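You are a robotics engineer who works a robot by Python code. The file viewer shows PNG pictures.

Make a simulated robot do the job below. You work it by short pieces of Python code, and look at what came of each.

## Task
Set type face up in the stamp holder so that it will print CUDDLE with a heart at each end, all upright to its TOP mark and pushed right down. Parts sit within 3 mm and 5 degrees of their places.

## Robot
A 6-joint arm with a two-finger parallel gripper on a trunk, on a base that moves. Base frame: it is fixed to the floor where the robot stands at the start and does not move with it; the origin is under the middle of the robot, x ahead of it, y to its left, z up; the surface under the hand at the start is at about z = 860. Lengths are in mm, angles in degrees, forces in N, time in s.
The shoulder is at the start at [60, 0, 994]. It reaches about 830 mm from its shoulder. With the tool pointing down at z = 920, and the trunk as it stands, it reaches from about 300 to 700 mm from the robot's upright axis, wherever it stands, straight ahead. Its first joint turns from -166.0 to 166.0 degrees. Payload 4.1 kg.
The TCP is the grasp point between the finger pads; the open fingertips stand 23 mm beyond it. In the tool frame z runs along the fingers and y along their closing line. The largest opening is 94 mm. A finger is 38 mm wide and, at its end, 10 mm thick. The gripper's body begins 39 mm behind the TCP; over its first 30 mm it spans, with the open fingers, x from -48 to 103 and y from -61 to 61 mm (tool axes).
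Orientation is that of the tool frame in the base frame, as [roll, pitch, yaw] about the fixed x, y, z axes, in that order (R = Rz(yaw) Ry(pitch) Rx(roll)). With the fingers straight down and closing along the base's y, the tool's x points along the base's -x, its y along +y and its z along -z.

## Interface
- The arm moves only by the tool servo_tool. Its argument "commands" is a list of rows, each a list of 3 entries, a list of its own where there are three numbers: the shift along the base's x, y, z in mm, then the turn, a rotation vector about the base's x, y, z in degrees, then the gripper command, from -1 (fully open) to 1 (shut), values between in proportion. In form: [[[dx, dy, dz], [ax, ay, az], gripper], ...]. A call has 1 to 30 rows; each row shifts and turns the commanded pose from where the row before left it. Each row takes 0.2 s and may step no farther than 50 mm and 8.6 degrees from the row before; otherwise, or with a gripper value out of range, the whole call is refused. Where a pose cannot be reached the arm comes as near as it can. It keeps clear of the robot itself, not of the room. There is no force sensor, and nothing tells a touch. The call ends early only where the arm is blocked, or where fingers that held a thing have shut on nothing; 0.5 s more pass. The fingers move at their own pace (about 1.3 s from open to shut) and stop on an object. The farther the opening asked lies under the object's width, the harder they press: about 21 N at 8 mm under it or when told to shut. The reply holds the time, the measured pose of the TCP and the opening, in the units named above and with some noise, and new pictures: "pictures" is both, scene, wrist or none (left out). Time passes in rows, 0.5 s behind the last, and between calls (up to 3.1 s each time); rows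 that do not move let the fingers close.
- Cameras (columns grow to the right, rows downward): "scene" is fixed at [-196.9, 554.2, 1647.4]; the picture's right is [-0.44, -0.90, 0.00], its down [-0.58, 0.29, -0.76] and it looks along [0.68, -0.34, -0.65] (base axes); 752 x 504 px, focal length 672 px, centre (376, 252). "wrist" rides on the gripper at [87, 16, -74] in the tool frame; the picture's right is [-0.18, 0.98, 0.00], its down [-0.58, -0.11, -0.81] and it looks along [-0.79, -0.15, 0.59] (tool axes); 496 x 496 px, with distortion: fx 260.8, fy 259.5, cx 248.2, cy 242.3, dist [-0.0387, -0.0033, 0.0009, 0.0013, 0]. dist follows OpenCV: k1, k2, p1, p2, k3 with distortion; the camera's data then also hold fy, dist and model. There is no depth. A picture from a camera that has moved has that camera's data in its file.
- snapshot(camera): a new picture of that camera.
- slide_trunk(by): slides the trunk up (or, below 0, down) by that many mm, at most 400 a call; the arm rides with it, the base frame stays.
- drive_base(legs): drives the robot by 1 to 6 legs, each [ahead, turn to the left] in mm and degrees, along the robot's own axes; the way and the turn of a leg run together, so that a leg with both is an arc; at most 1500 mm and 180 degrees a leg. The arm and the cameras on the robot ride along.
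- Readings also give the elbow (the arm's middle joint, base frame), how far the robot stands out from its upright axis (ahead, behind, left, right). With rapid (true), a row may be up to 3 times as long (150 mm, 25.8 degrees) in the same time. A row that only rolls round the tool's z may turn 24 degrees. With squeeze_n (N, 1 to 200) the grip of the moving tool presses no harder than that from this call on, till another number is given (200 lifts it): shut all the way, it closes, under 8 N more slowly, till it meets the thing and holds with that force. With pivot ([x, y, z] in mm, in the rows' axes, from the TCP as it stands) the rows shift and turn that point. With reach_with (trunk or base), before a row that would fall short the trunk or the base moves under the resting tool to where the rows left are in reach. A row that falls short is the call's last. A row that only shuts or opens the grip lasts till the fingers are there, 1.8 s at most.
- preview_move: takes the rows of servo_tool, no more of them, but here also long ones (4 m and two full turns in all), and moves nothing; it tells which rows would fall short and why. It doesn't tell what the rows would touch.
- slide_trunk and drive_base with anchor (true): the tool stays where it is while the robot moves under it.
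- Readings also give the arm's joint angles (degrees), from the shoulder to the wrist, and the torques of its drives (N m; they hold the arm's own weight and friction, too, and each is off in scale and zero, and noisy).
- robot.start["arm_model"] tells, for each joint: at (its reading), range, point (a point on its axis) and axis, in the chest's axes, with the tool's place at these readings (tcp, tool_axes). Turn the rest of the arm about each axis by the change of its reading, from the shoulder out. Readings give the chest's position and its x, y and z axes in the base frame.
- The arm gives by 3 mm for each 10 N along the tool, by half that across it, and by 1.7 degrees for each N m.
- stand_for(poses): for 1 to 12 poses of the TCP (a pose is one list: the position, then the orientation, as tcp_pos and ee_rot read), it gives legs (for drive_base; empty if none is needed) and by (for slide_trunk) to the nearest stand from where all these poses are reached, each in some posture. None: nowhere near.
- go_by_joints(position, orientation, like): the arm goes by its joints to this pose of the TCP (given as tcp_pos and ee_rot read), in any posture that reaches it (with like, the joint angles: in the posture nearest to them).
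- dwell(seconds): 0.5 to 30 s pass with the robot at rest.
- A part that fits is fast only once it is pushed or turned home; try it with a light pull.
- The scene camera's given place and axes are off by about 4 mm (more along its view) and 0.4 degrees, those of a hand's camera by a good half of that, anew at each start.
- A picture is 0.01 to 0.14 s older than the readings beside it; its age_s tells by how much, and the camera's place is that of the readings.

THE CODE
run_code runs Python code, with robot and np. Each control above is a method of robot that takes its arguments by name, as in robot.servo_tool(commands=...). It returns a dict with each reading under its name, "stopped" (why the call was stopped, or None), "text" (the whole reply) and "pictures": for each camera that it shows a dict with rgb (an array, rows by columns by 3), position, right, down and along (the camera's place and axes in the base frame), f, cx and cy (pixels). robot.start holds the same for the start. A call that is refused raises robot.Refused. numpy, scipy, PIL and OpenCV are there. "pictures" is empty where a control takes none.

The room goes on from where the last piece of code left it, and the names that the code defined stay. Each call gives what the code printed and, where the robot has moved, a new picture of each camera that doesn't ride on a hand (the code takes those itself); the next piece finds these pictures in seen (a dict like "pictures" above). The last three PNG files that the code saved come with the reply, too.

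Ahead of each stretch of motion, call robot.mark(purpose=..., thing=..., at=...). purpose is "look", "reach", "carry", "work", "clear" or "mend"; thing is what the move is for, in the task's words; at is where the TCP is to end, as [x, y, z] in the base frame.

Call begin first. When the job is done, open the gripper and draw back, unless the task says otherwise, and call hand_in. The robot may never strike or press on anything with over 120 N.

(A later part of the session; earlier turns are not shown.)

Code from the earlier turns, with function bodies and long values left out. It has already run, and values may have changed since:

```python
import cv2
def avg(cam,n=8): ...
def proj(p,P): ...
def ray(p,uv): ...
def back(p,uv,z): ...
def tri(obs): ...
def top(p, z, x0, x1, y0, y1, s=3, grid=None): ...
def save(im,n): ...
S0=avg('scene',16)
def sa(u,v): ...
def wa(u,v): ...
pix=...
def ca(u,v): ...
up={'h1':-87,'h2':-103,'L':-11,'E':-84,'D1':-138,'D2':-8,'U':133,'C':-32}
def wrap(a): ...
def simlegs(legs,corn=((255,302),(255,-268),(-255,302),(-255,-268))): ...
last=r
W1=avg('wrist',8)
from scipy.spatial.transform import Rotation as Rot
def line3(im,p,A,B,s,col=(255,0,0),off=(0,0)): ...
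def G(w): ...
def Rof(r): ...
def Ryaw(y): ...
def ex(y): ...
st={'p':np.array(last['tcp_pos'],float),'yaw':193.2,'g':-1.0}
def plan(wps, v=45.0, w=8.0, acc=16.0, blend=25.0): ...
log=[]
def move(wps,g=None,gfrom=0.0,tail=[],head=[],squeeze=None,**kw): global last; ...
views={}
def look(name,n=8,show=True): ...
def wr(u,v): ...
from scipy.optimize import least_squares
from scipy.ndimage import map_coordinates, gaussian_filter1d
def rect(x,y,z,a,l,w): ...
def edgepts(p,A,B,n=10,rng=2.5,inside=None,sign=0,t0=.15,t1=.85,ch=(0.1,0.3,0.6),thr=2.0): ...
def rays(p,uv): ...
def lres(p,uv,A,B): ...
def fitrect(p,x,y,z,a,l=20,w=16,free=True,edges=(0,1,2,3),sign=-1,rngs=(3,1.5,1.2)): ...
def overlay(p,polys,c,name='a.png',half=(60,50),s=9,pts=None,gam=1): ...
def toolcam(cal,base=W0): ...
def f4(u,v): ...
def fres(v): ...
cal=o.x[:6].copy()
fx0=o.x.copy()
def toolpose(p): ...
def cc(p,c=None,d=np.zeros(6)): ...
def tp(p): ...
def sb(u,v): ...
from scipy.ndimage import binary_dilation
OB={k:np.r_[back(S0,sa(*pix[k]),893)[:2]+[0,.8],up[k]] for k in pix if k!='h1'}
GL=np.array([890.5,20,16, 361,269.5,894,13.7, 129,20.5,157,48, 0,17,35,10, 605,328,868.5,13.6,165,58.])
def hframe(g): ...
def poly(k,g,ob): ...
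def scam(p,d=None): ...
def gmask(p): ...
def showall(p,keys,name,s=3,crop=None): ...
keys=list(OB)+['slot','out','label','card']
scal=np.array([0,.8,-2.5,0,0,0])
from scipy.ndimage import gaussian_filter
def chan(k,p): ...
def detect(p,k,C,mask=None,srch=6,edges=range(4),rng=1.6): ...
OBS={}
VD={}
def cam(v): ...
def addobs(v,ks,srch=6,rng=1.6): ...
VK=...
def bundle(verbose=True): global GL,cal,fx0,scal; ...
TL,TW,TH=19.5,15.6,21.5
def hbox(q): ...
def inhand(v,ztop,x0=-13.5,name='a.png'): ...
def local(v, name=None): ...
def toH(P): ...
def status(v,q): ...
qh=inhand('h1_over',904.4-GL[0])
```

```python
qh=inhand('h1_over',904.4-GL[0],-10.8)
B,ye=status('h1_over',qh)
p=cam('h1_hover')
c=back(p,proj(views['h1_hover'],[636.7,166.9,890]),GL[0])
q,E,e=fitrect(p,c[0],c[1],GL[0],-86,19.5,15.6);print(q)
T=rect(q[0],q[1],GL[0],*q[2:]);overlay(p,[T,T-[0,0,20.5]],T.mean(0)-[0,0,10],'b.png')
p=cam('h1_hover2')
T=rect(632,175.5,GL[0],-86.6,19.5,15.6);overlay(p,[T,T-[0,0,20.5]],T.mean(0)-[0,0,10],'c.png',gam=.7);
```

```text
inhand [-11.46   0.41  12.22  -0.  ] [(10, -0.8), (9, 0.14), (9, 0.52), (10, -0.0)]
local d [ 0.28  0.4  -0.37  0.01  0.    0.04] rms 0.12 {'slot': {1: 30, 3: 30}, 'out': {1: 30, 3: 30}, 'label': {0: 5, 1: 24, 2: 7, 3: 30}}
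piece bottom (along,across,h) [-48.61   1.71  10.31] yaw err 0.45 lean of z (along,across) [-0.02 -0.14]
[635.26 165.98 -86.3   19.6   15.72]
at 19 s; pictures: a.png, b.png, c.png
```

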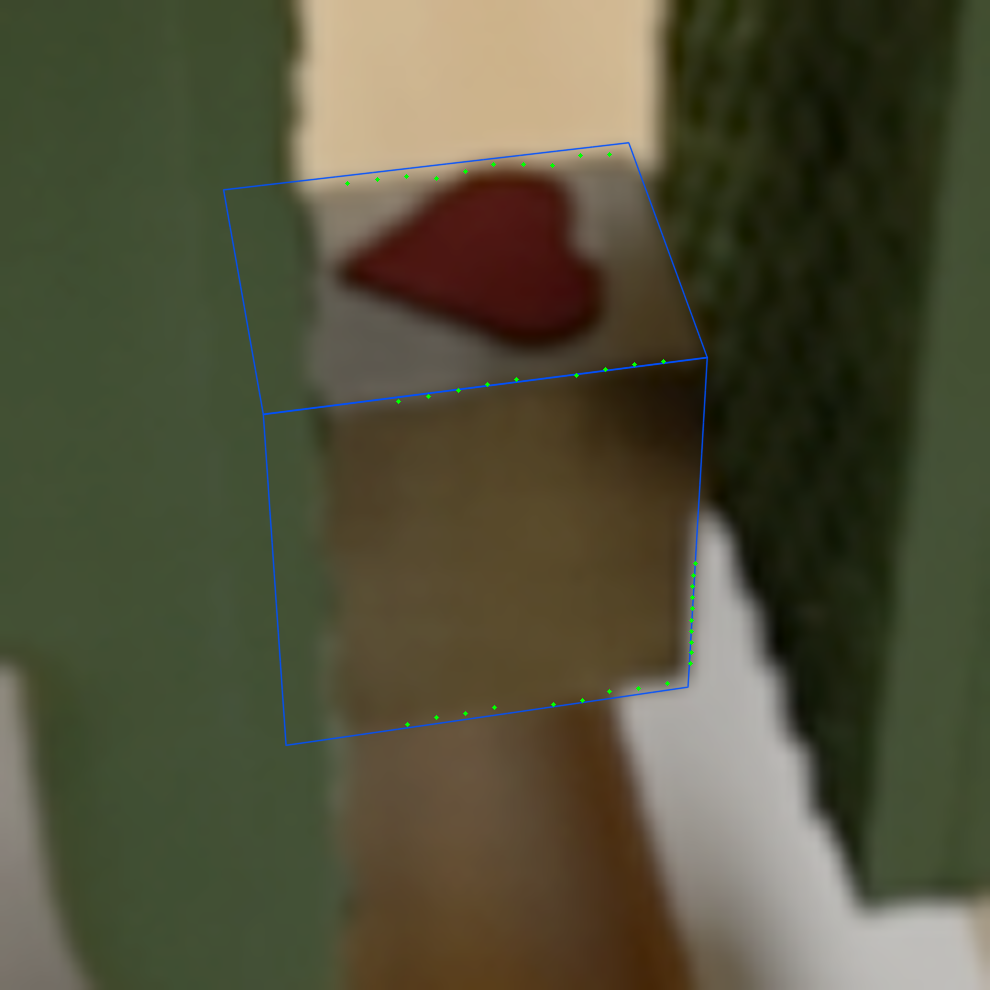

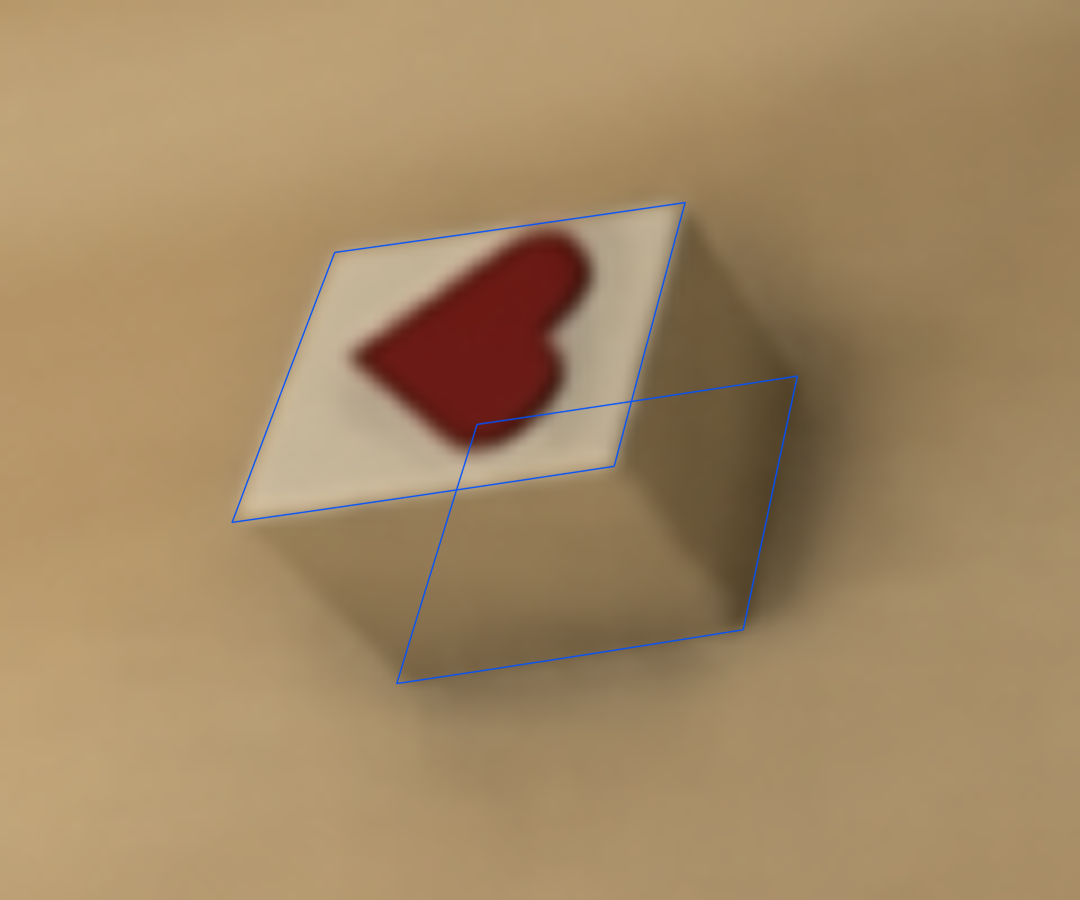

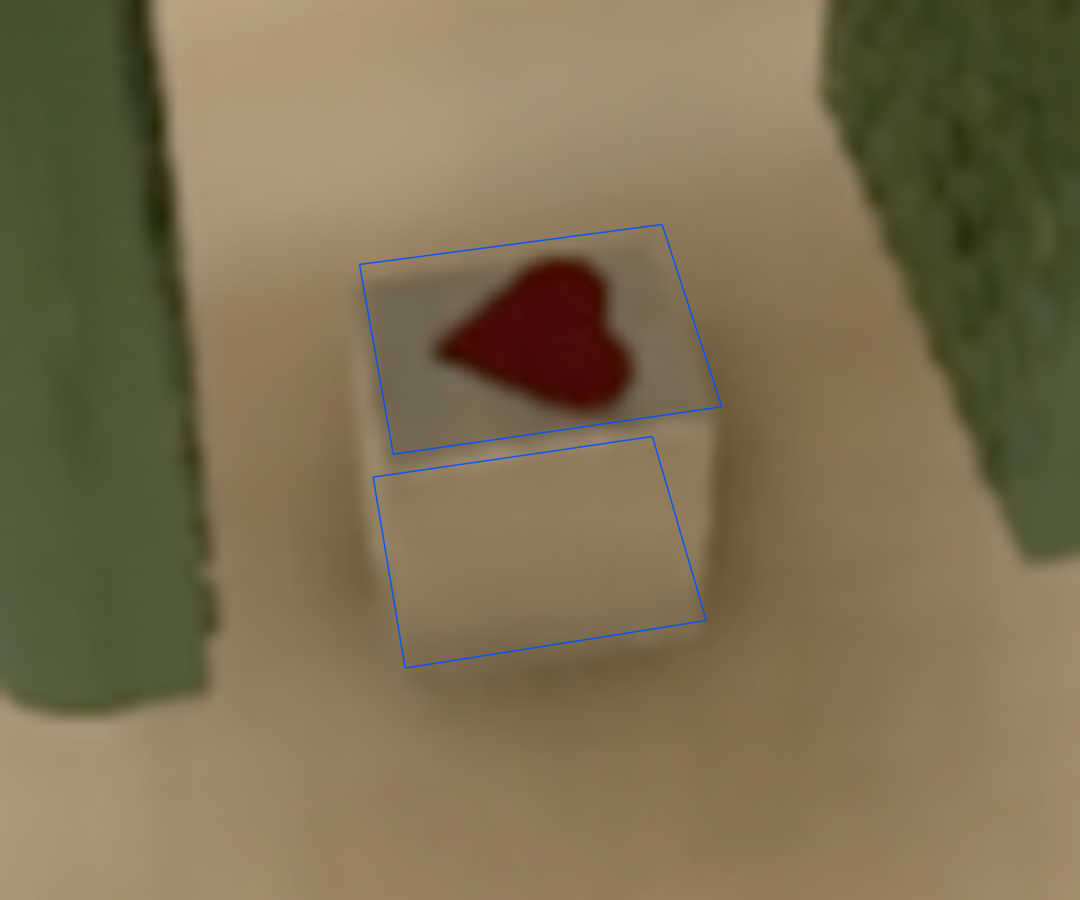

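```python
TL,TW,TH=19.4,15.5,21.2
qh=np.array([-11.4,0.1,12.3,0])
def rel(al=0,ac=0,h=0,yaw=0):
    c,u,v=hframe(GL); P=st['p']+al*v+ac*u+[0,0,h]; return [*P,st['yaw']+yaw]
move([rel(-6.1,-2.0,-7.5,-.45)],v=10,acc=5)
p=look('h1_low'); print(tp(p))
B,ye=status('h1_low',qh)
def showin(v,q,name='a.png',extra=[],half=(50,50),s=10):
    p=cam(v); t,R=toolpose(views[v]); d=VD.get(v,np.zeros(6)); t=t+d[:3]; R=Rot.from_rotvec(np.radians(d[3:])).as_matrix()@R
    b0=hbox(q); b=lambda *a:t+R@b0(*a)
    a=overlay(p,[poly('slot',GL,OB),np.array([b(1,-1,1),b(1,1,1),b(1,1,0),b(1,-1,0)])]+extra,b(1,0,.6),None,half=half,s=s,gam=.7)
    c=overlay(p,[],b(1,0,.6),None,half=half,s=s,gam=.7); save(np.hstack([a,c]),name)
showin('h1_low',qh,s=9)
```

```text
3 rows cmd [350.66 315.12 930.5 ] 283.34 meas [351.1, 313.9, 930.8] [179.8, 0.0, -76.6] w 19.0 q [-13.9, 2.6, 0.0, 128.9, 0.1, 48.7, -76.2] tau [0.16, -9.5, -0.56, -5.16, 0.0, 0.05, 0.03]
(array([351.82, 313.96, 930.65]), array([179.85,  -0.07, 283.28]))
local d [-0.16 -0.23  1.56  0.   -0.    0.01] rms 0.16 {'slot': {1: 30, 3: 30}, 'out': {1: 29, 3: 30}, 'label': {0: 6, 1: 24, 2: 8, 3: 30}}
piece bottom (along,across,h) [-53.61   1.84   3.  ] yaw err -0.15 lean of z (along,across) [ 0.07 -0.15]
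at 20 s; pictures: scene, w.png, a.png
```

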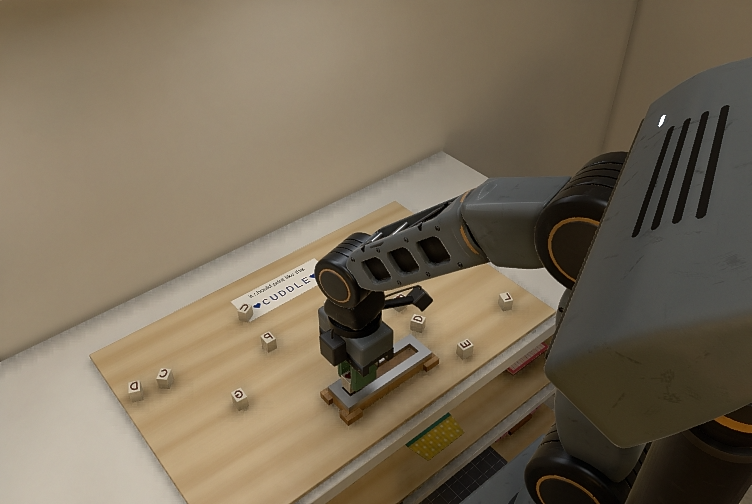

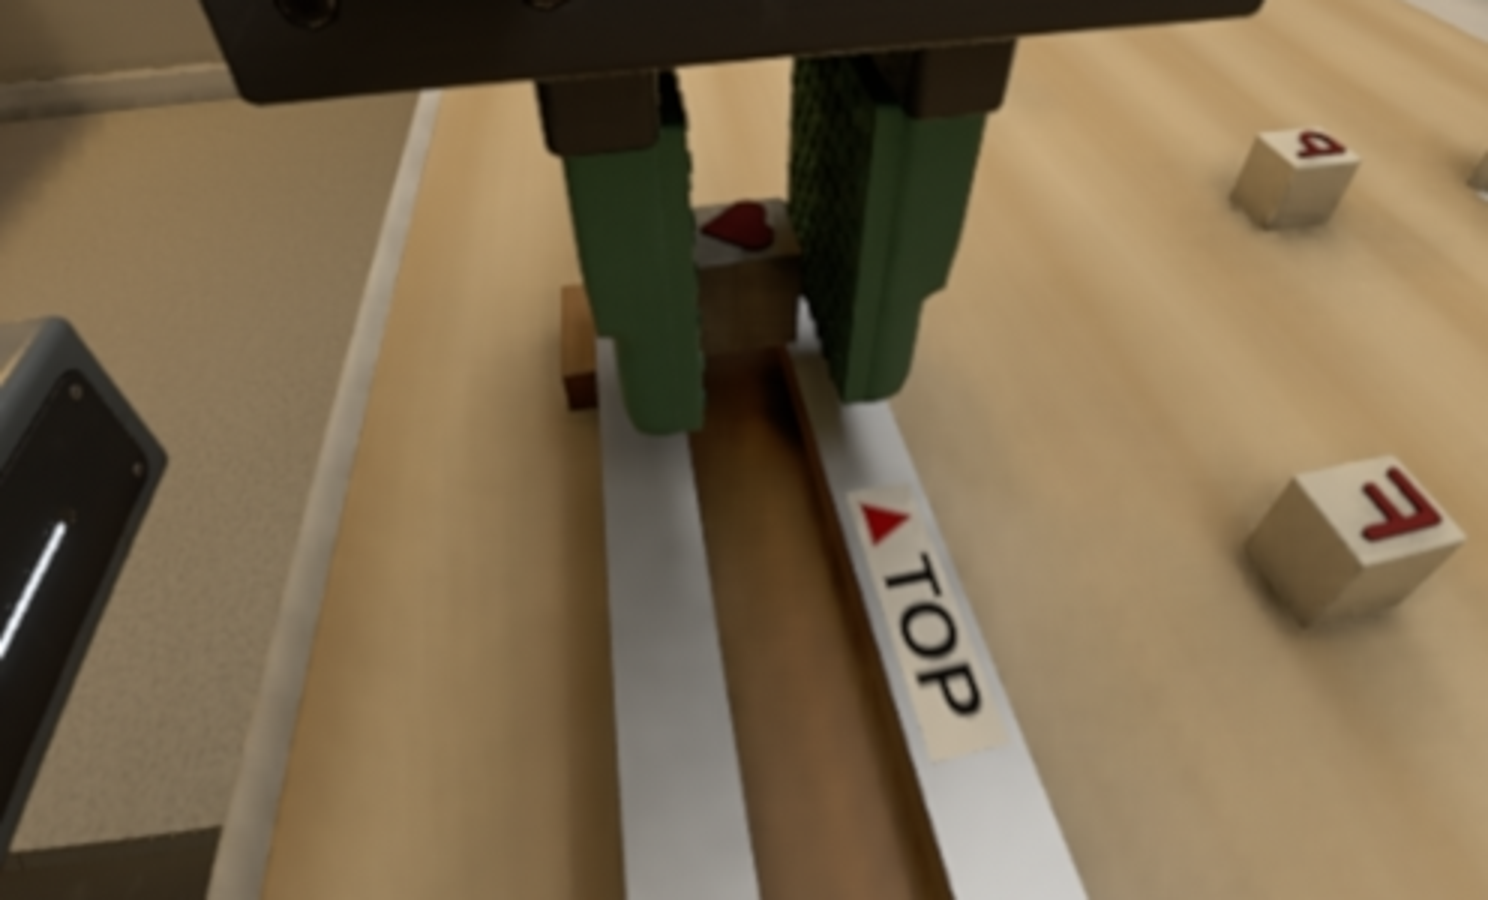

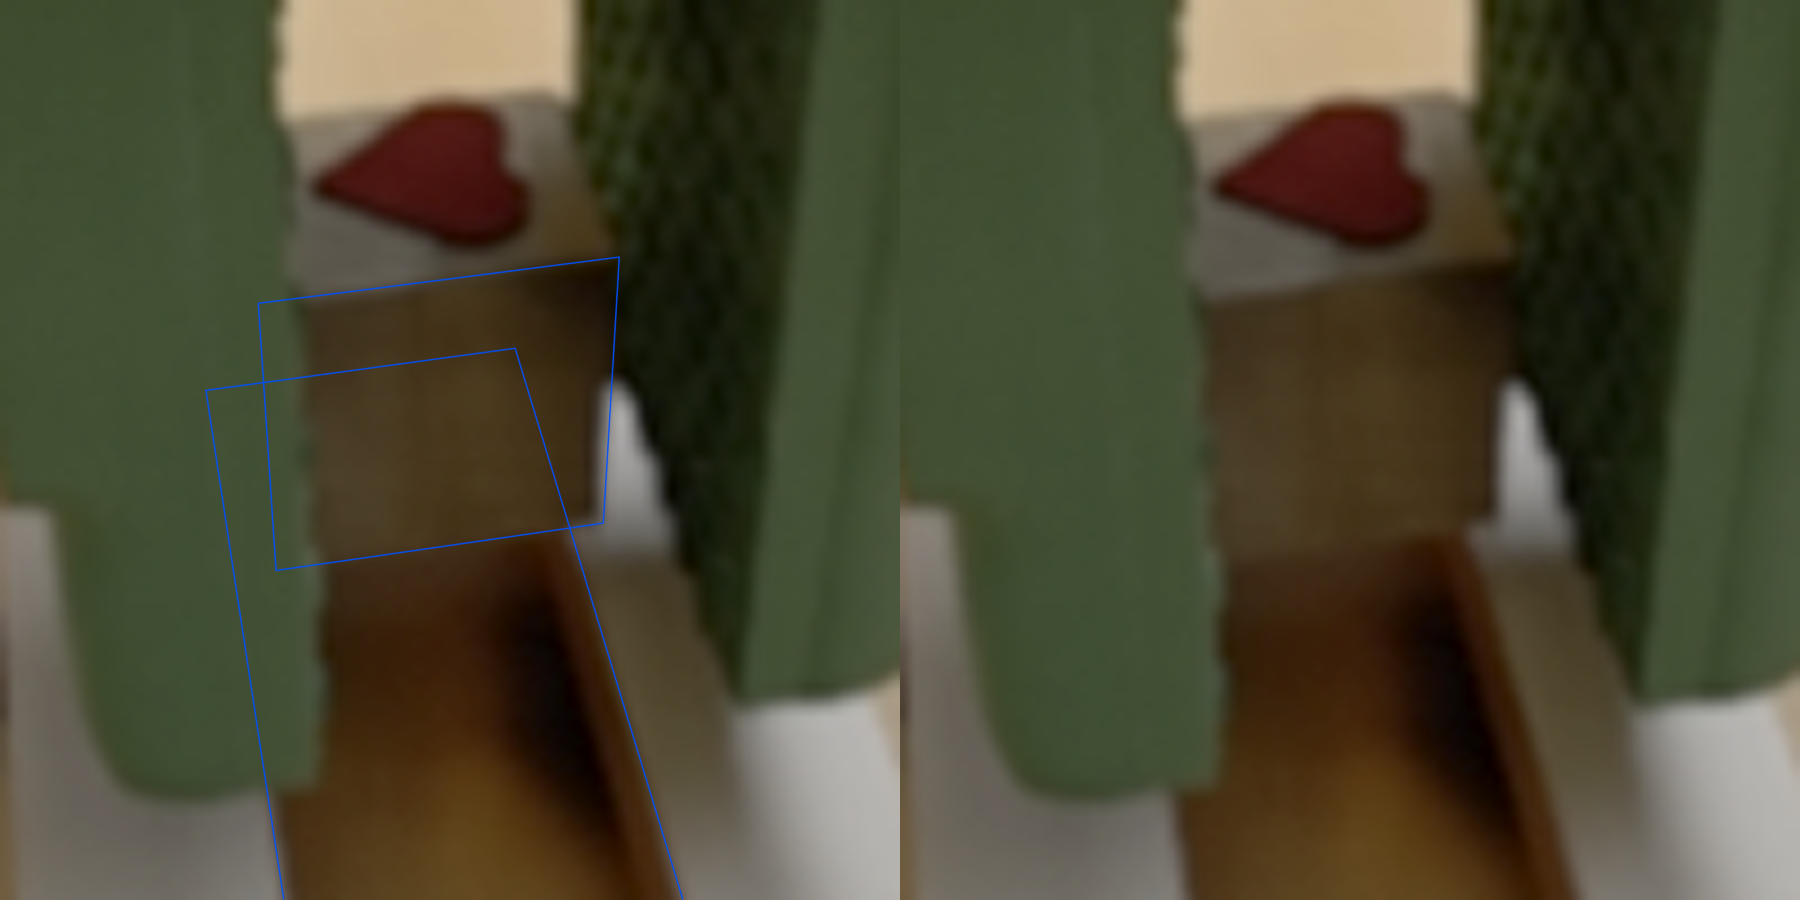

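```python
def steps(L,g=None,tail=[]):
    # L: list of (along,across,h,yaw) increments, one row each
    global last
    c,u,v=hframe(GL); rows=[]
    for s in L:
        s=list(s)+[0]*(4-len(s)); d=s[0]*v+s[1]*u+np.array([0,0,s[2]]); st['p']=st['p']+d; st['yaw']+=s[3]
        rows.append([[float(x) for x in d],[0,0,float(s[3])],float(st['g'])])
    for t in tail: rows.append([[0,0,0],[0,0,0],float(t)]); st['g']=t
    last=robot.servo_tool(commands=rows); log.append((st['p'].copy(),st['yaw'],last))
    print('cmd',st['p'],round(st['yaw'],2),'meas',last['tcp_pos'],last['ee_rot'],'w',last['gripper_width'],'q',last['joint angles'],'tau',last['joint torques'],last['stopped'])
def cmdB(q):
    return toH(st['p']+Ryaw(st['yaw']).apply(hbox(q)(0,0,1)))
steps([(-.3,-1.2,-.8),(-.2,-.5,-1.2),(0,0,-1.5),(0,0,-1.5)])
p=look('h1_in',show=False); print(tp(p))
B,ye=status('h1_in',qh); print('cmdB',cmdB(qh))
showin('h1_in',qh,s=9)
```

```text
cmd [348.89 315.21 925.5 ] 283.34 meas [349.6, 315.7, 925.1] [179.8, 0.0, -76.6] w 19.0 q [-14.2, 3.0, 0.0, 129.6, 0.1, 47.6, -76.0] tau [0.9, -9.77, -0.52, -4.69, 0.0, 0.11, -0.02] None
(array([349.96, 313.96, 925.37]), array([179.73,  -0.04, 283.35]))
local d [-0.55  0.25  1.49  0.    0.   -0.09] rms 0.16 {'slot': {1: 30, 3: 30}, 'out': {1: 30, 3: 30}, 'label': {0: 6, 1: 23, 2: 8, 3: 30}}
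piece bottom (along,across,h) [-54.62  -0.31  -2.34] yaw err -0.18 lean of z (along,across) [ 0.03 -0.27]
cmdB [-55.73  -0.43  -3.7 ]
at 21 s; pictures: scene, a.png
```

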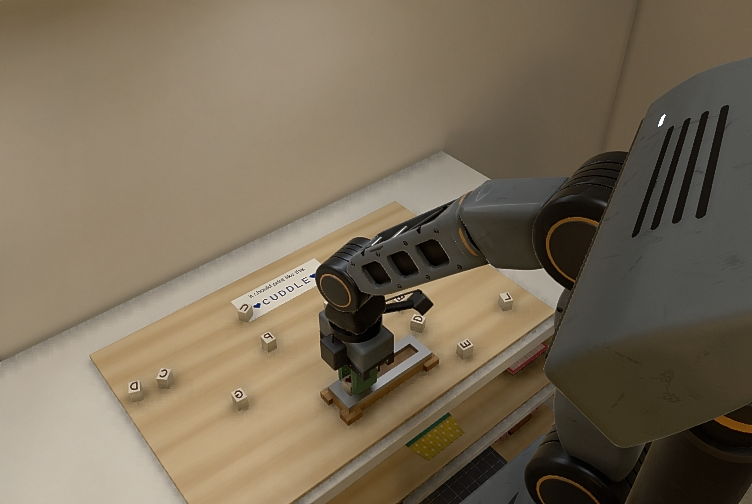

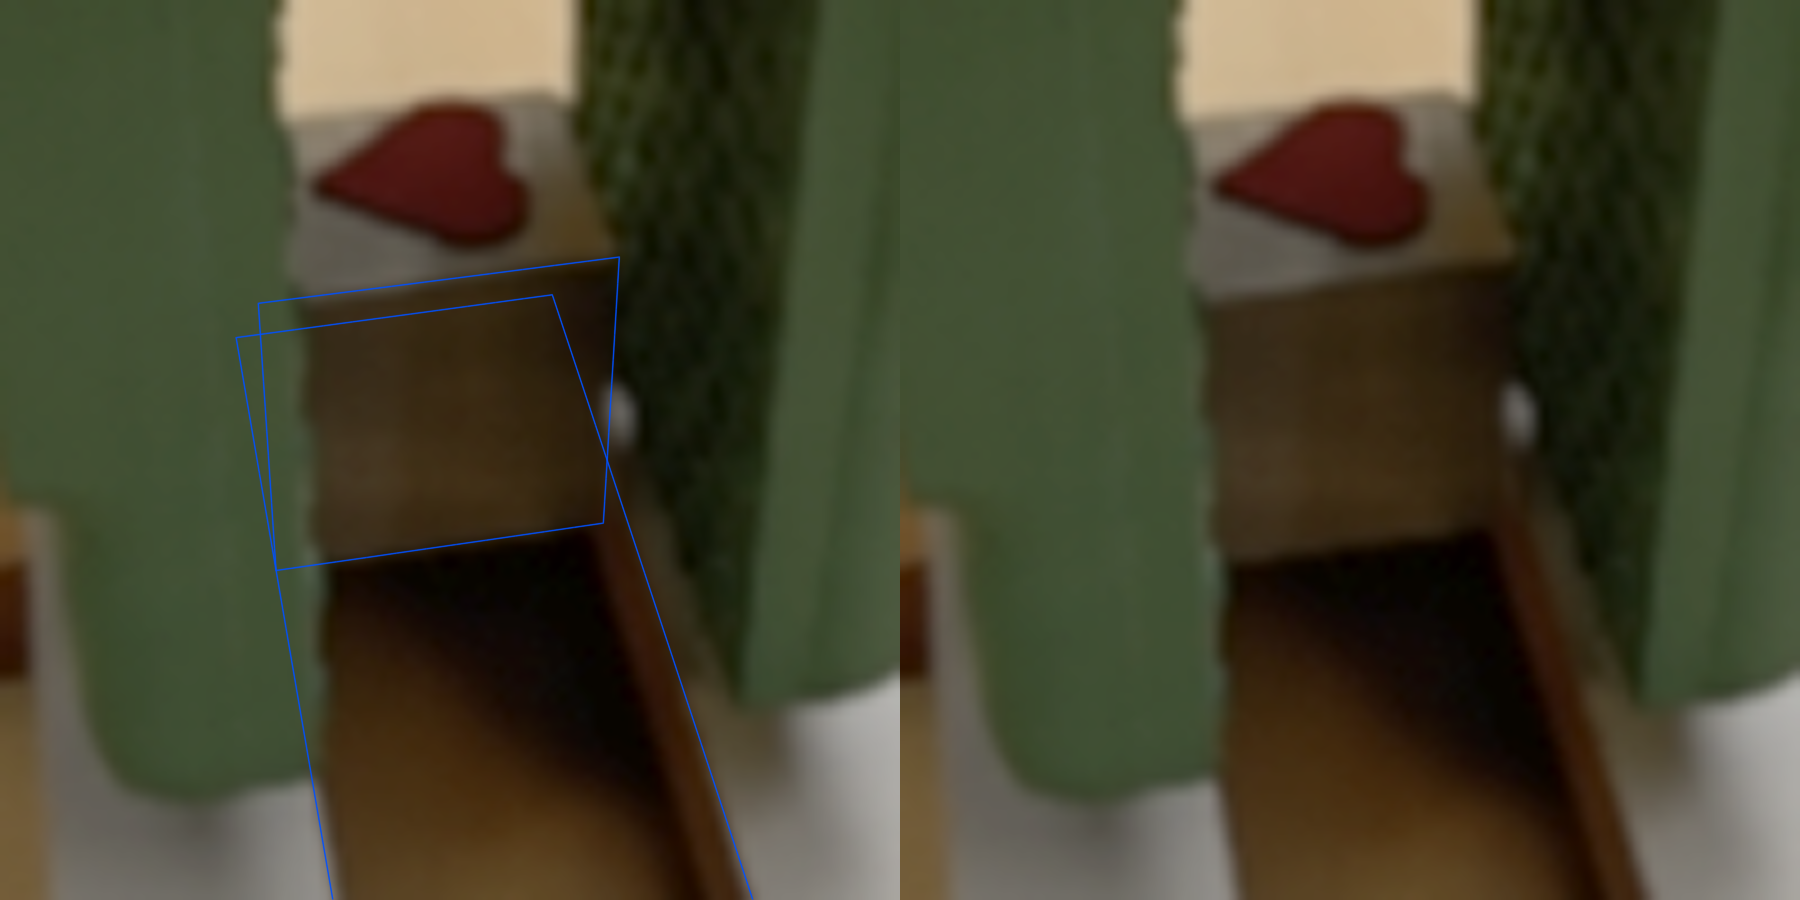

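```python
_toolpose=toolpose
def toolpose(p):
    if '_tp' not in p:
        t,R=_toolpose(p); t=(t+np.array(p['r']['tcp_pos']))/2
        R=Rot.concatenate([Rot.from_matrix(R),Rof(p['r'])]).mean().as_matrix(); p['_tp']=(t,R)
    return p['_tp'][0].copy(),p['_tp'][1].copy()
import inspect
def bundle(verbose=True):
    global GL,cal,scal,fx0
    vs=sorted({v for v,k in OBS if v!='S0'}); ks=list(OB)
    x0=np.r_[fx0,scal,GL,np.concatenate([OB[k] for k in ks]),np.concatenate([VD.get(v,np.zeros(6)) for v in vs]),.17,.1]
    def un(x):
        f=x[:13];s=x[13:19];g=x[19:40];i=40;ob={k:x[i+3*j:i+3*j+3] for j,k in enumerate(ks)};i+=3*len(ks)
        return f,s,g,ob,{v:x[i+6*j:i+6*j+6] for j,v in enumerate(vs)},x[-2:]
    def res(x,det=False):
        f,s,g,ob,vd,b=un(x); cams={v:cc(views[v],f[:6],vd[v]) for v in vs}; cams['S0']=scam(S0,s)
        r=[fres(f),s/[5,5,5,.4,.4,.4],(x[19:40+3*len(ks)]-x0[19:40+3*len(ks)])/20,b/.2]+[vd[v]/[.45,.45,.45,.06,.06,.06] for v in vs]
        D={}
        for (v,k),E in OBS.items():
            C=poly(k,g,ob); bb=b[int(v=='S0')]*(-1 if k=='slot' else 0 if k=='label' else 1)
            e=np.concatenate([lres(cams[v],E[i],C[i],C[(i+1)%4])-bb for i in E]); D[(v,k)]=e
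            e=e/.35; r.append(np.sign(e)*np.sqrt(2*(np.sqrt(1+e*e)-1)))
        return D if det else np.concatenate(r)
    o=least_squares(res,x0,max_nfev=8)
    f,s,g,ob,vd,b=un(o.x); fx0=f.copy();cal=f[:6].copy();scal=s.copy();GL=g.copy();OB.update({k:v.copy() for k,v in ob.items()});VD.update({k:v.copy() for k,v in vd.items()})
    if verbose:
        sd=np.sqrt(np.diag(np.linalg.inv(o.jac.T@o.jac)))
        print('cal',f,sd[:6],'\nscal',s,'\nGL',g,'\nsd',sd[19:40],'bias',b)
        for v in vs: print(v,vd[v])
for v in('h1_low','h1_in'): addobs(v,['slot','out','label','F','P'],2,1.3)
bundle()
for v in('h1_over','h1_low','h1_in'): status(v,qh)
print(cmdB(qh))
print(toolpose(views['h1_grasp'])[0]+VD['h1_grasp'][:3])
q=inhand('h1_in',(toolpose(views['h1_grasp'])[0]+VD['h1_grasp'][:3])[2]-GL[0],-11)
p=cam('S0');C=poly('slot',GL,OB);overlay(p,[C,C-[0,0,8]],C.mean(0),'b.png',half=(60,45),s=12,gam=.7);
```

```text
cal [ -0.41   0.77   1.35  -0.11  -0.08  -0.07  -0.83   0.77  -0.07  25.81
 -48.19  39.81  21.81] [0.28 0.16 0.48 0.05 0.06 0.07] 
scal [-2.84  0.4  -1.49  0.15 -0.13 -0.06] 
GL [891.12  19.65  15.43 359.54 272.26 894.49  13.45 128.5   20.39 155.5
  47.79   0.21  17.15  35.78  10.04 606.4  330.84 869.88  13.49 168.28
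  59.22] 
sd [ 0.65  0.11  0.1   0.23  0.33  0.66  0.07  0.42  0.06  0.35  0.16  0.19
  0.05  0.12  0.04  2.15  8.7   0.73  0.09 17.89  0.25] bias [0.16 0.1 ]
W0 [-0.23  0.24  0.31  0.05 -0.01  0.  ]
W1 [-0.11 -0.66  0.01 -0.05  0.03 -0.  ]
h1_grasp [-0.03  0.03 -0.34 -0.01  0.    0.02]
h1_hover2 [-0.21 -0.05 -0.19  0.01  0.    0.  ]
h1_in [-0.44 -0.41  0.45  0.03 -0.   -0.03]
h1_low [ 0.2  -0.01  0.37 -0.   -0.01 -0.01]
h1_over [ 0.85  0.86 -0.6   0.01 -0.    0.05]
local d [ 0.84  0.88 -0.64  0.01  0.    0.06] rms 0.14 {'slot': {1: 30, 3: 30}, 'out': {1: 30, 3: 30}, 'label': {0: 5, 1: 24, 2: 7, 3: 30}}
piece bottom (along,across,h) [-48.67   2.03  10.63] yaw err 0.48 lean of z (along,across) [-0.01 -0.22]
local d [ 0.19 -0.    0.36  0.   -0.    0.  ] rms 0.11 {'slot': {1: 30, 3: 30}, 'out': {1: 30, 3: 30}, 'label': {0: 6, 1: 24, 2: 8, 3: 30}}
piece bottom (along,across,h) [-53.74   1.84   3.1 ] yaw err -0.11 lean of z (along,across) [ 0.03 -0.17]
local d [-0.42 -0.41  0.46  0.    0.   -0.05] rms 0.12 {'slot': {1: 30, 3: 30}, 'out': {1: 30, 3: 30}, 'label': {0: 6, 1: 23, 2: 8, 3: 30}}
piece bottom (along,across,h) [-54.77  -0.3   -2.3 ] yaw err -0.13 lean of z (along,across) [ 0.02 -0.23]
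[-55.65  -0.44  -2.49]
[620.1  173.12 903.89]
inhand [-11.77  -1.22  12.77   0.  ] [(10, -0.21), (10, 0.18), (9, -0.02), (9, -0.14)]
at 21 s; pictures: a.png, b.png
```

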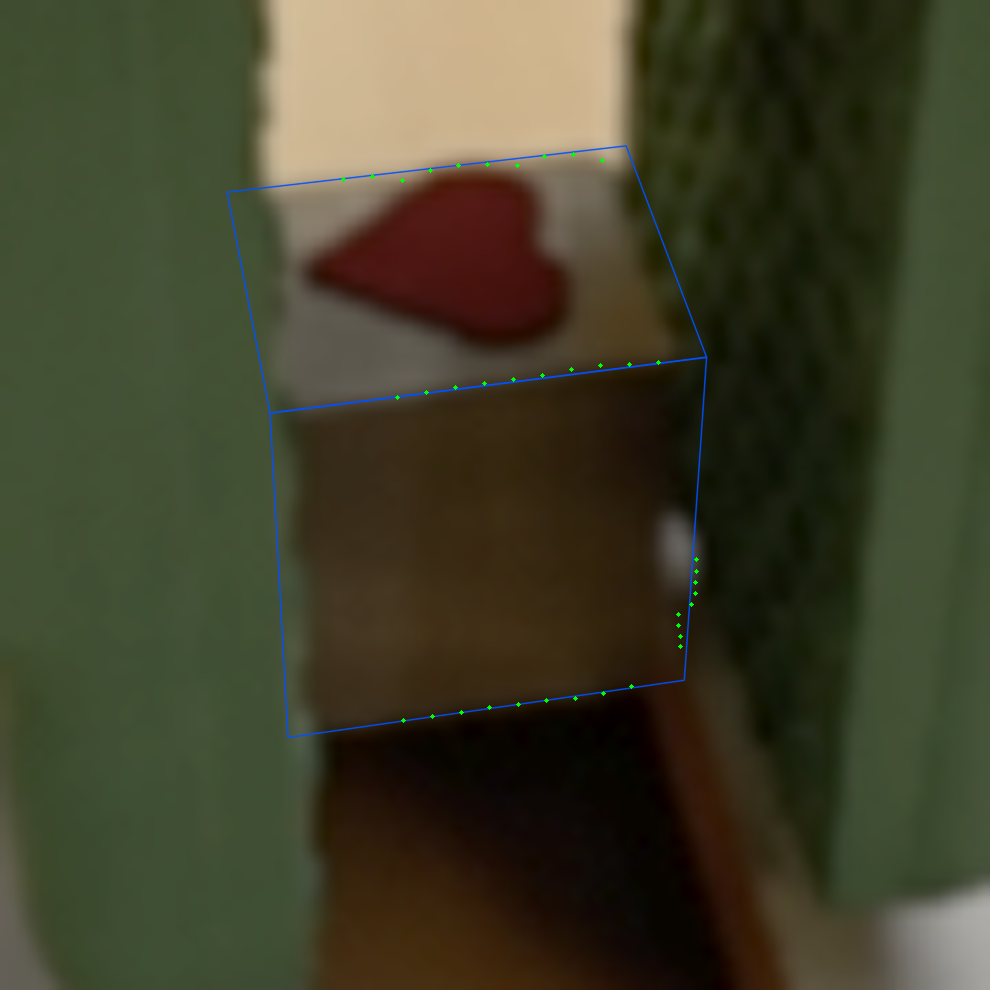

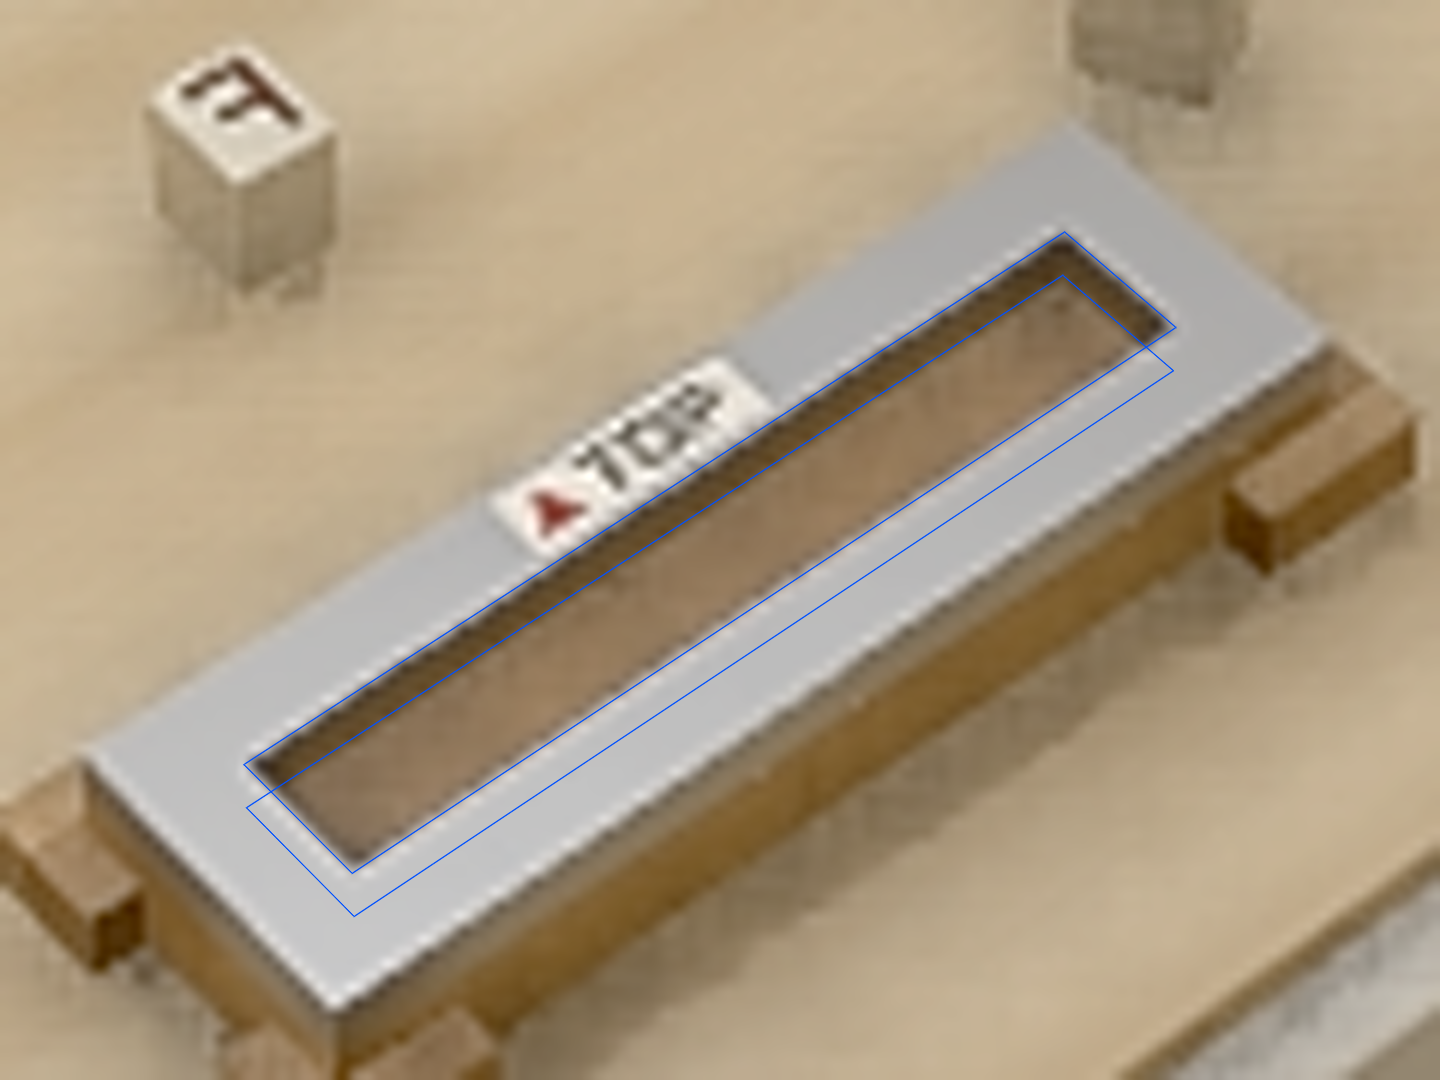

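```python
qh=np.array([-11.77,0,12.77,0])
robot.mark(purpose='work',thing='heart type',at=[348.8,316.2,920])
steps([(-.5,.15,-2.2),(-.5,.1,-2.2),(0,0,-1.8),(0,0,-1.4)])
p=look('h1_seat',show=False); print(tp(p))
B,ye=status('h1_seat',qh); print('cmdB',cmdB(qh))
showin('h1_seat',qh,s=9)
```

```text
cmd [348.9  316.24 917.9 ] 283.34 meas [349.4, 315.7, 919.7] [179.9, 0.0, -76.6] w 19.0 q [-14.4, 3.7, 0.0, 130.0, 0.1, 46.4, -75.8] tau [0.57, -7.93, -0.74, -4.37, 0.0, 0.03, 0.02] None
(array([349.56, 315.39, 919.95]), array([179.86,   0.02, 283.35]))
local d [-0.42 -0.26 -0.13  0.    0.   -0.16] rms 0.13 {'slot': {1: 30, 3: 30}, 'out': {1: 30, 3: 28}, 'label': {0: 6, 1: 24, 2: 8, 3: 30}}
piece bottom (along,across,h) [-55.9   -0.18  -8.63] yaw err -0.26 lean of z (along,across) [-0.02 -0.14]
cmdB [-57.02  -0.09 -10.56]
at 23 s; pictures: scene, a.png
```

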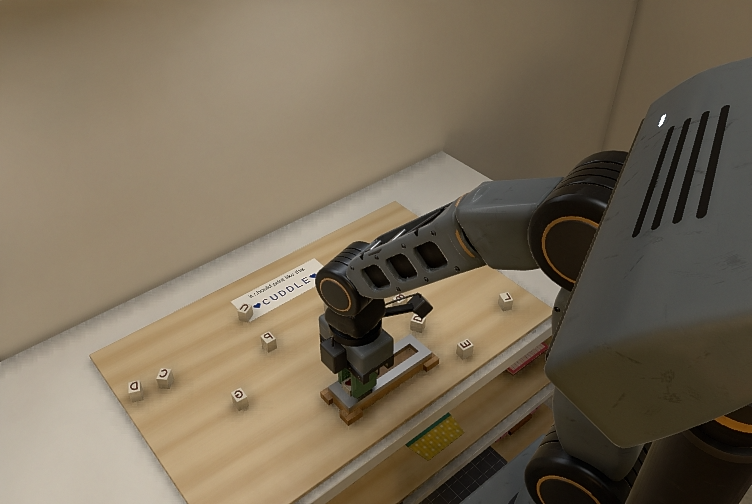

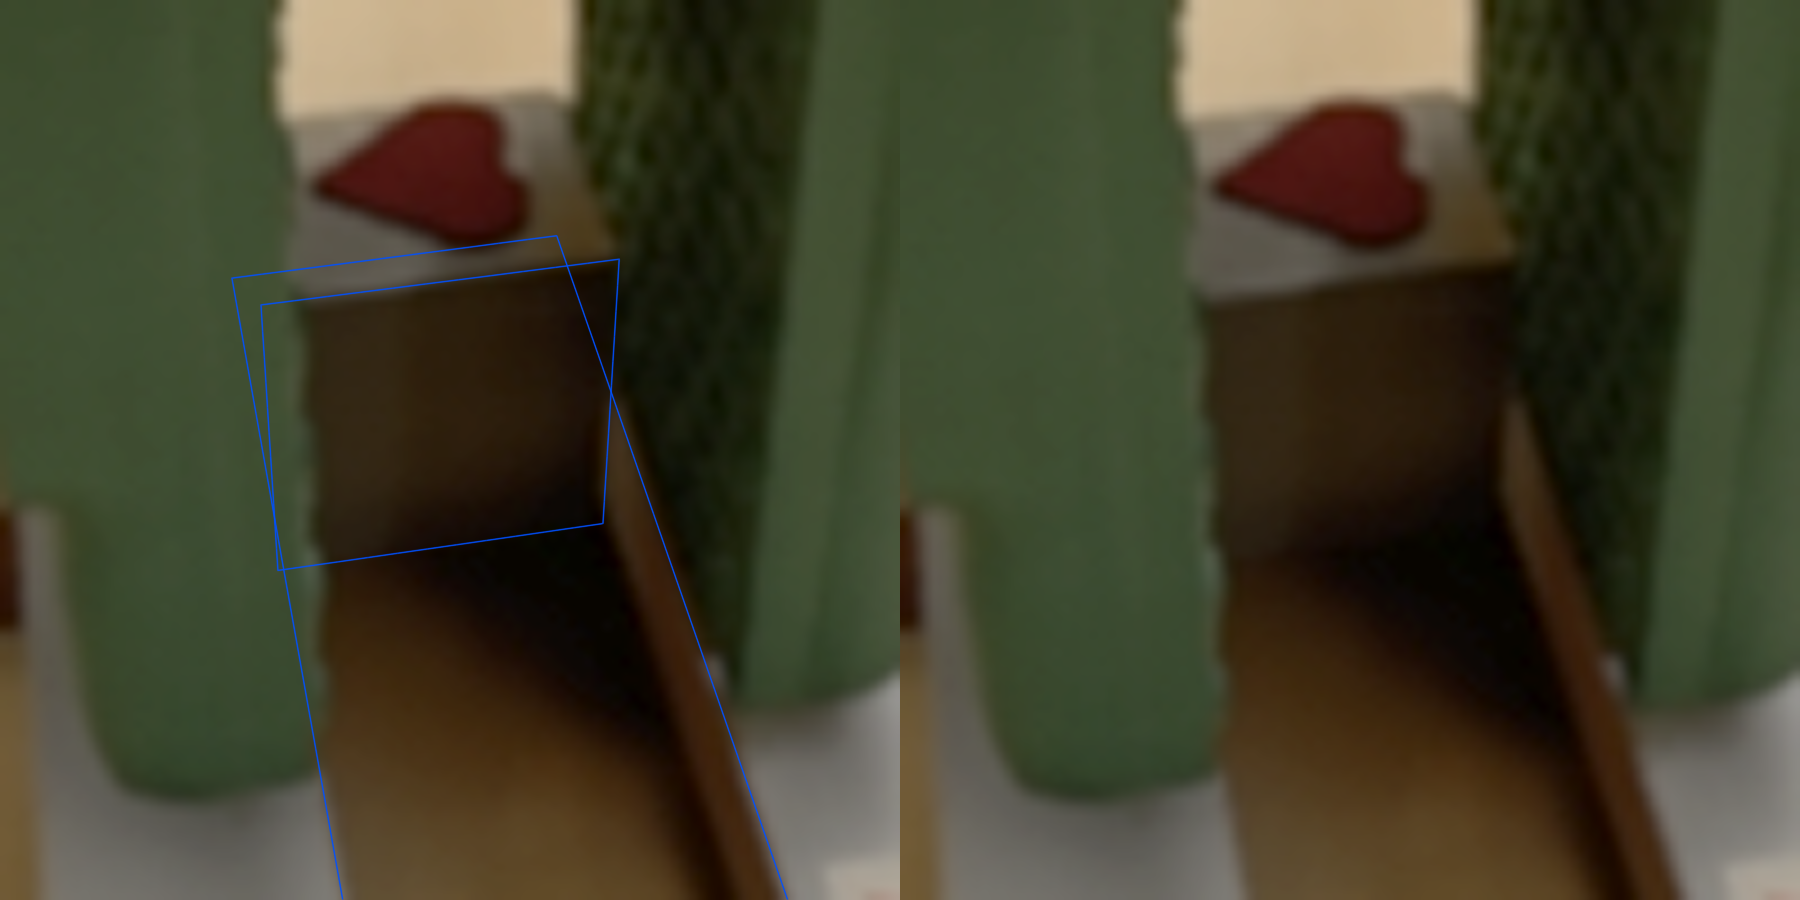

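```python
steps([(0,0,-2),(0,0,-2)])
p=look('h1_press',show=False); print(tp(p))
B,ye=status('h1_press',qh); print('cmdB',cmdB(qh))
showin('h1_press',qh,s=9)
```

```text
cmd [348.9  316.24 913.9 ] 283.34 meas [349.4, 315.6, 919.4] [-179.9, 0.2, -76.5] w 19.0 q [-14.3, 3.8, 0.0, 130.1, 0.3, 46.2, -76.1] tau [0.7, -4.09, -0.73, -2.19, 0.09, -0.24, 0.01] None
(array([349.04, 315.26, 919.09]), array([180.09,   0.18, 283.47]))
local d [ 0.04 -0.21  0.52 -0.    0.   -0.24] rms 0.15 {'slot': {1: 30, 3: 30}, 'out': {1: 30, 3: 30}, 'label': {0: 6, 1: 24, 2: 8, 3: 30}}
piece bottom (along,across,h) [-55.92  -0.13  -8.81] yaw err -0.22 lean of z (along,across) [-0.18  0.09]
cmdB [-57.02  -0.09 -14.56]
at 23 s; pictures: scene, a.png
```

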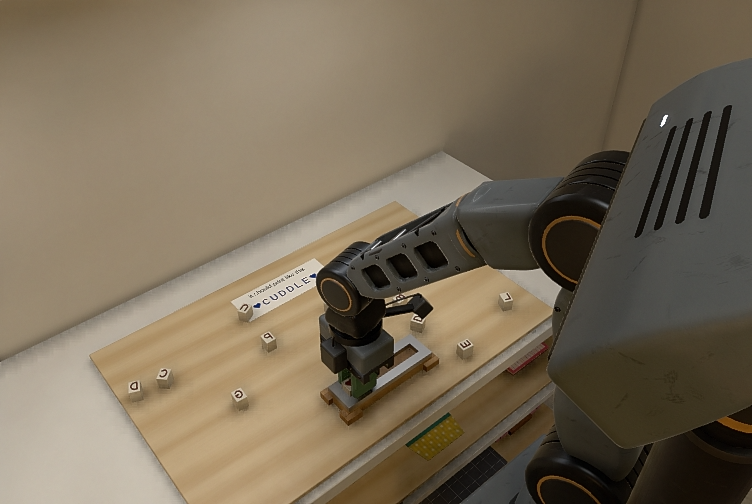

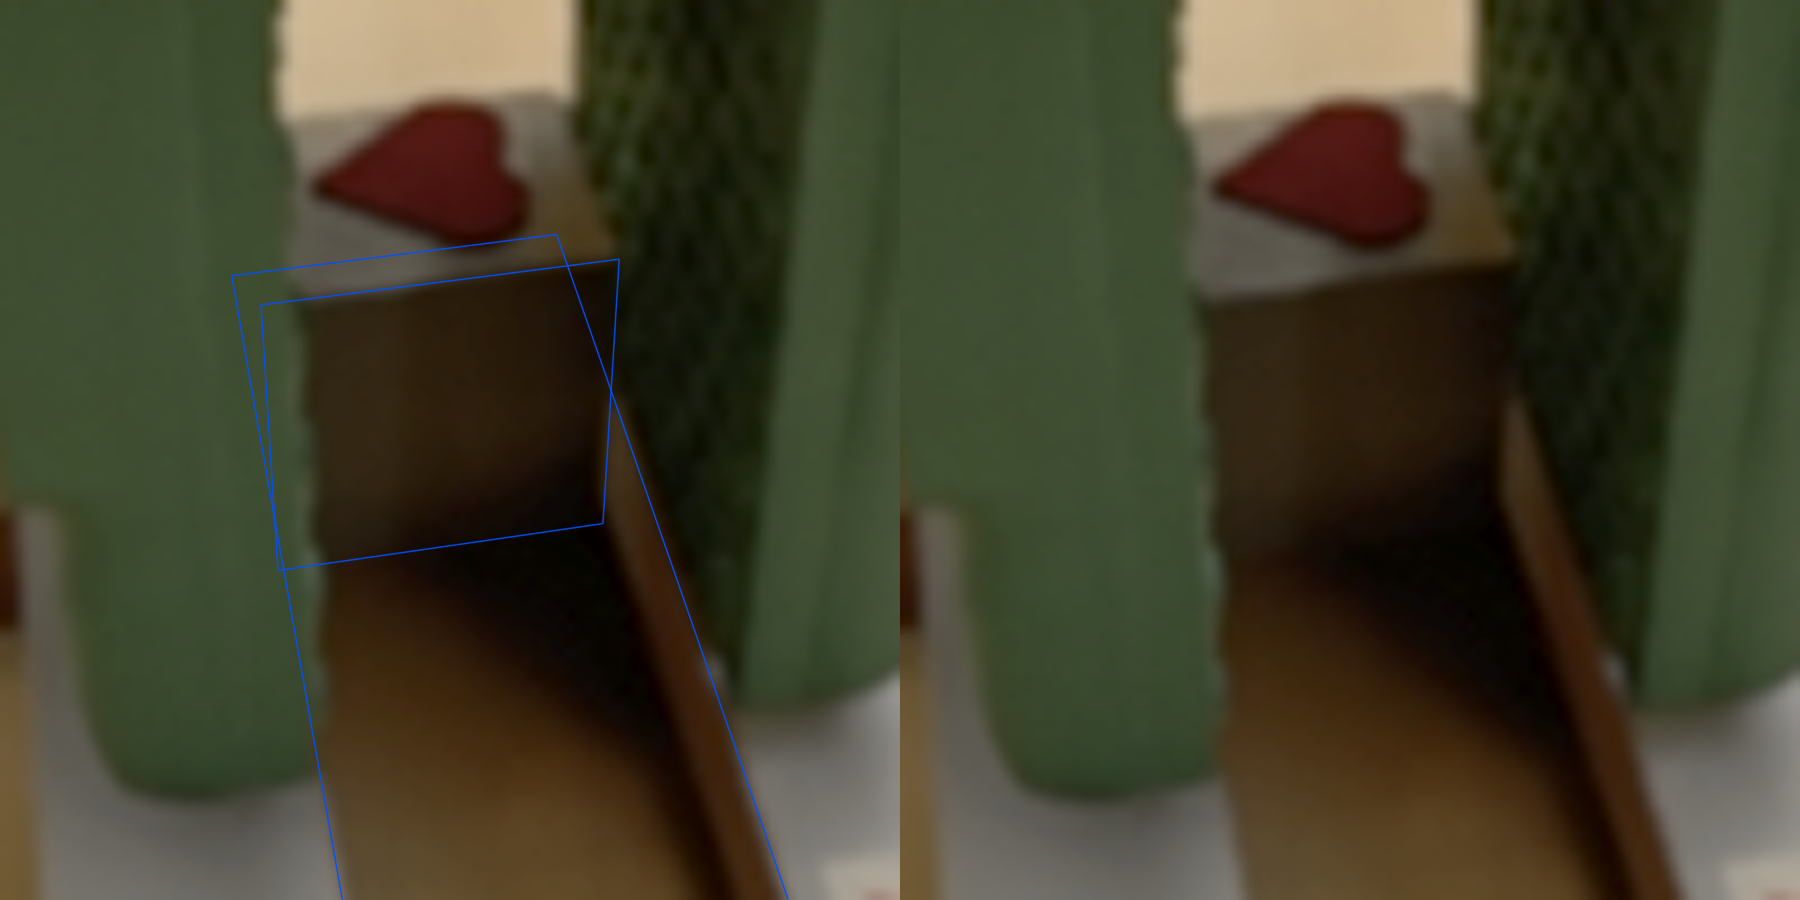

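```python
steps([(0,0,3),(0,0,3),(0,0,1.5)])
p=look('h1_pull',show=False); print(tp(p))
B,ye=status('h1_pull',qh); print('cmdB',cmdB(qh))
showin('h1_pull',qh,s=9)
```

```text
cmd [348.9  316.24 921.4 ] 283.34 meas [349.5, 314.6, 922.0] [179.7, 0.0, -76.6] w 19.0 q [-14.4, 3.5, 0.0, 129.9, 0.1, 46.9, -75.8] tau [0.43, -9.66, -0.59, -4.96, -0.08, 0.05, 0.06] None
(array([349.35, 315.24, 922.19]), array([179.72,   0.02, 283.29]))
local d [-0.18 -0.02 -0.49  0.    0.   -0.08] rms 0.14 {'slot': {1: 30, 3: 30}, 'out': {1: 30, 3: 30}, 'label': {0: 6, 1: 24, 2: 8, 3: 29}}
piece bottom (along,across,h) [-55.97  -0.21  -6.75] yaw err -0.24 lean of z (along,across) [-0.02 -0.28]
cmdB [-57.02  -0.09  -7.06]
at 24 s; pictures: scene, a.png
```

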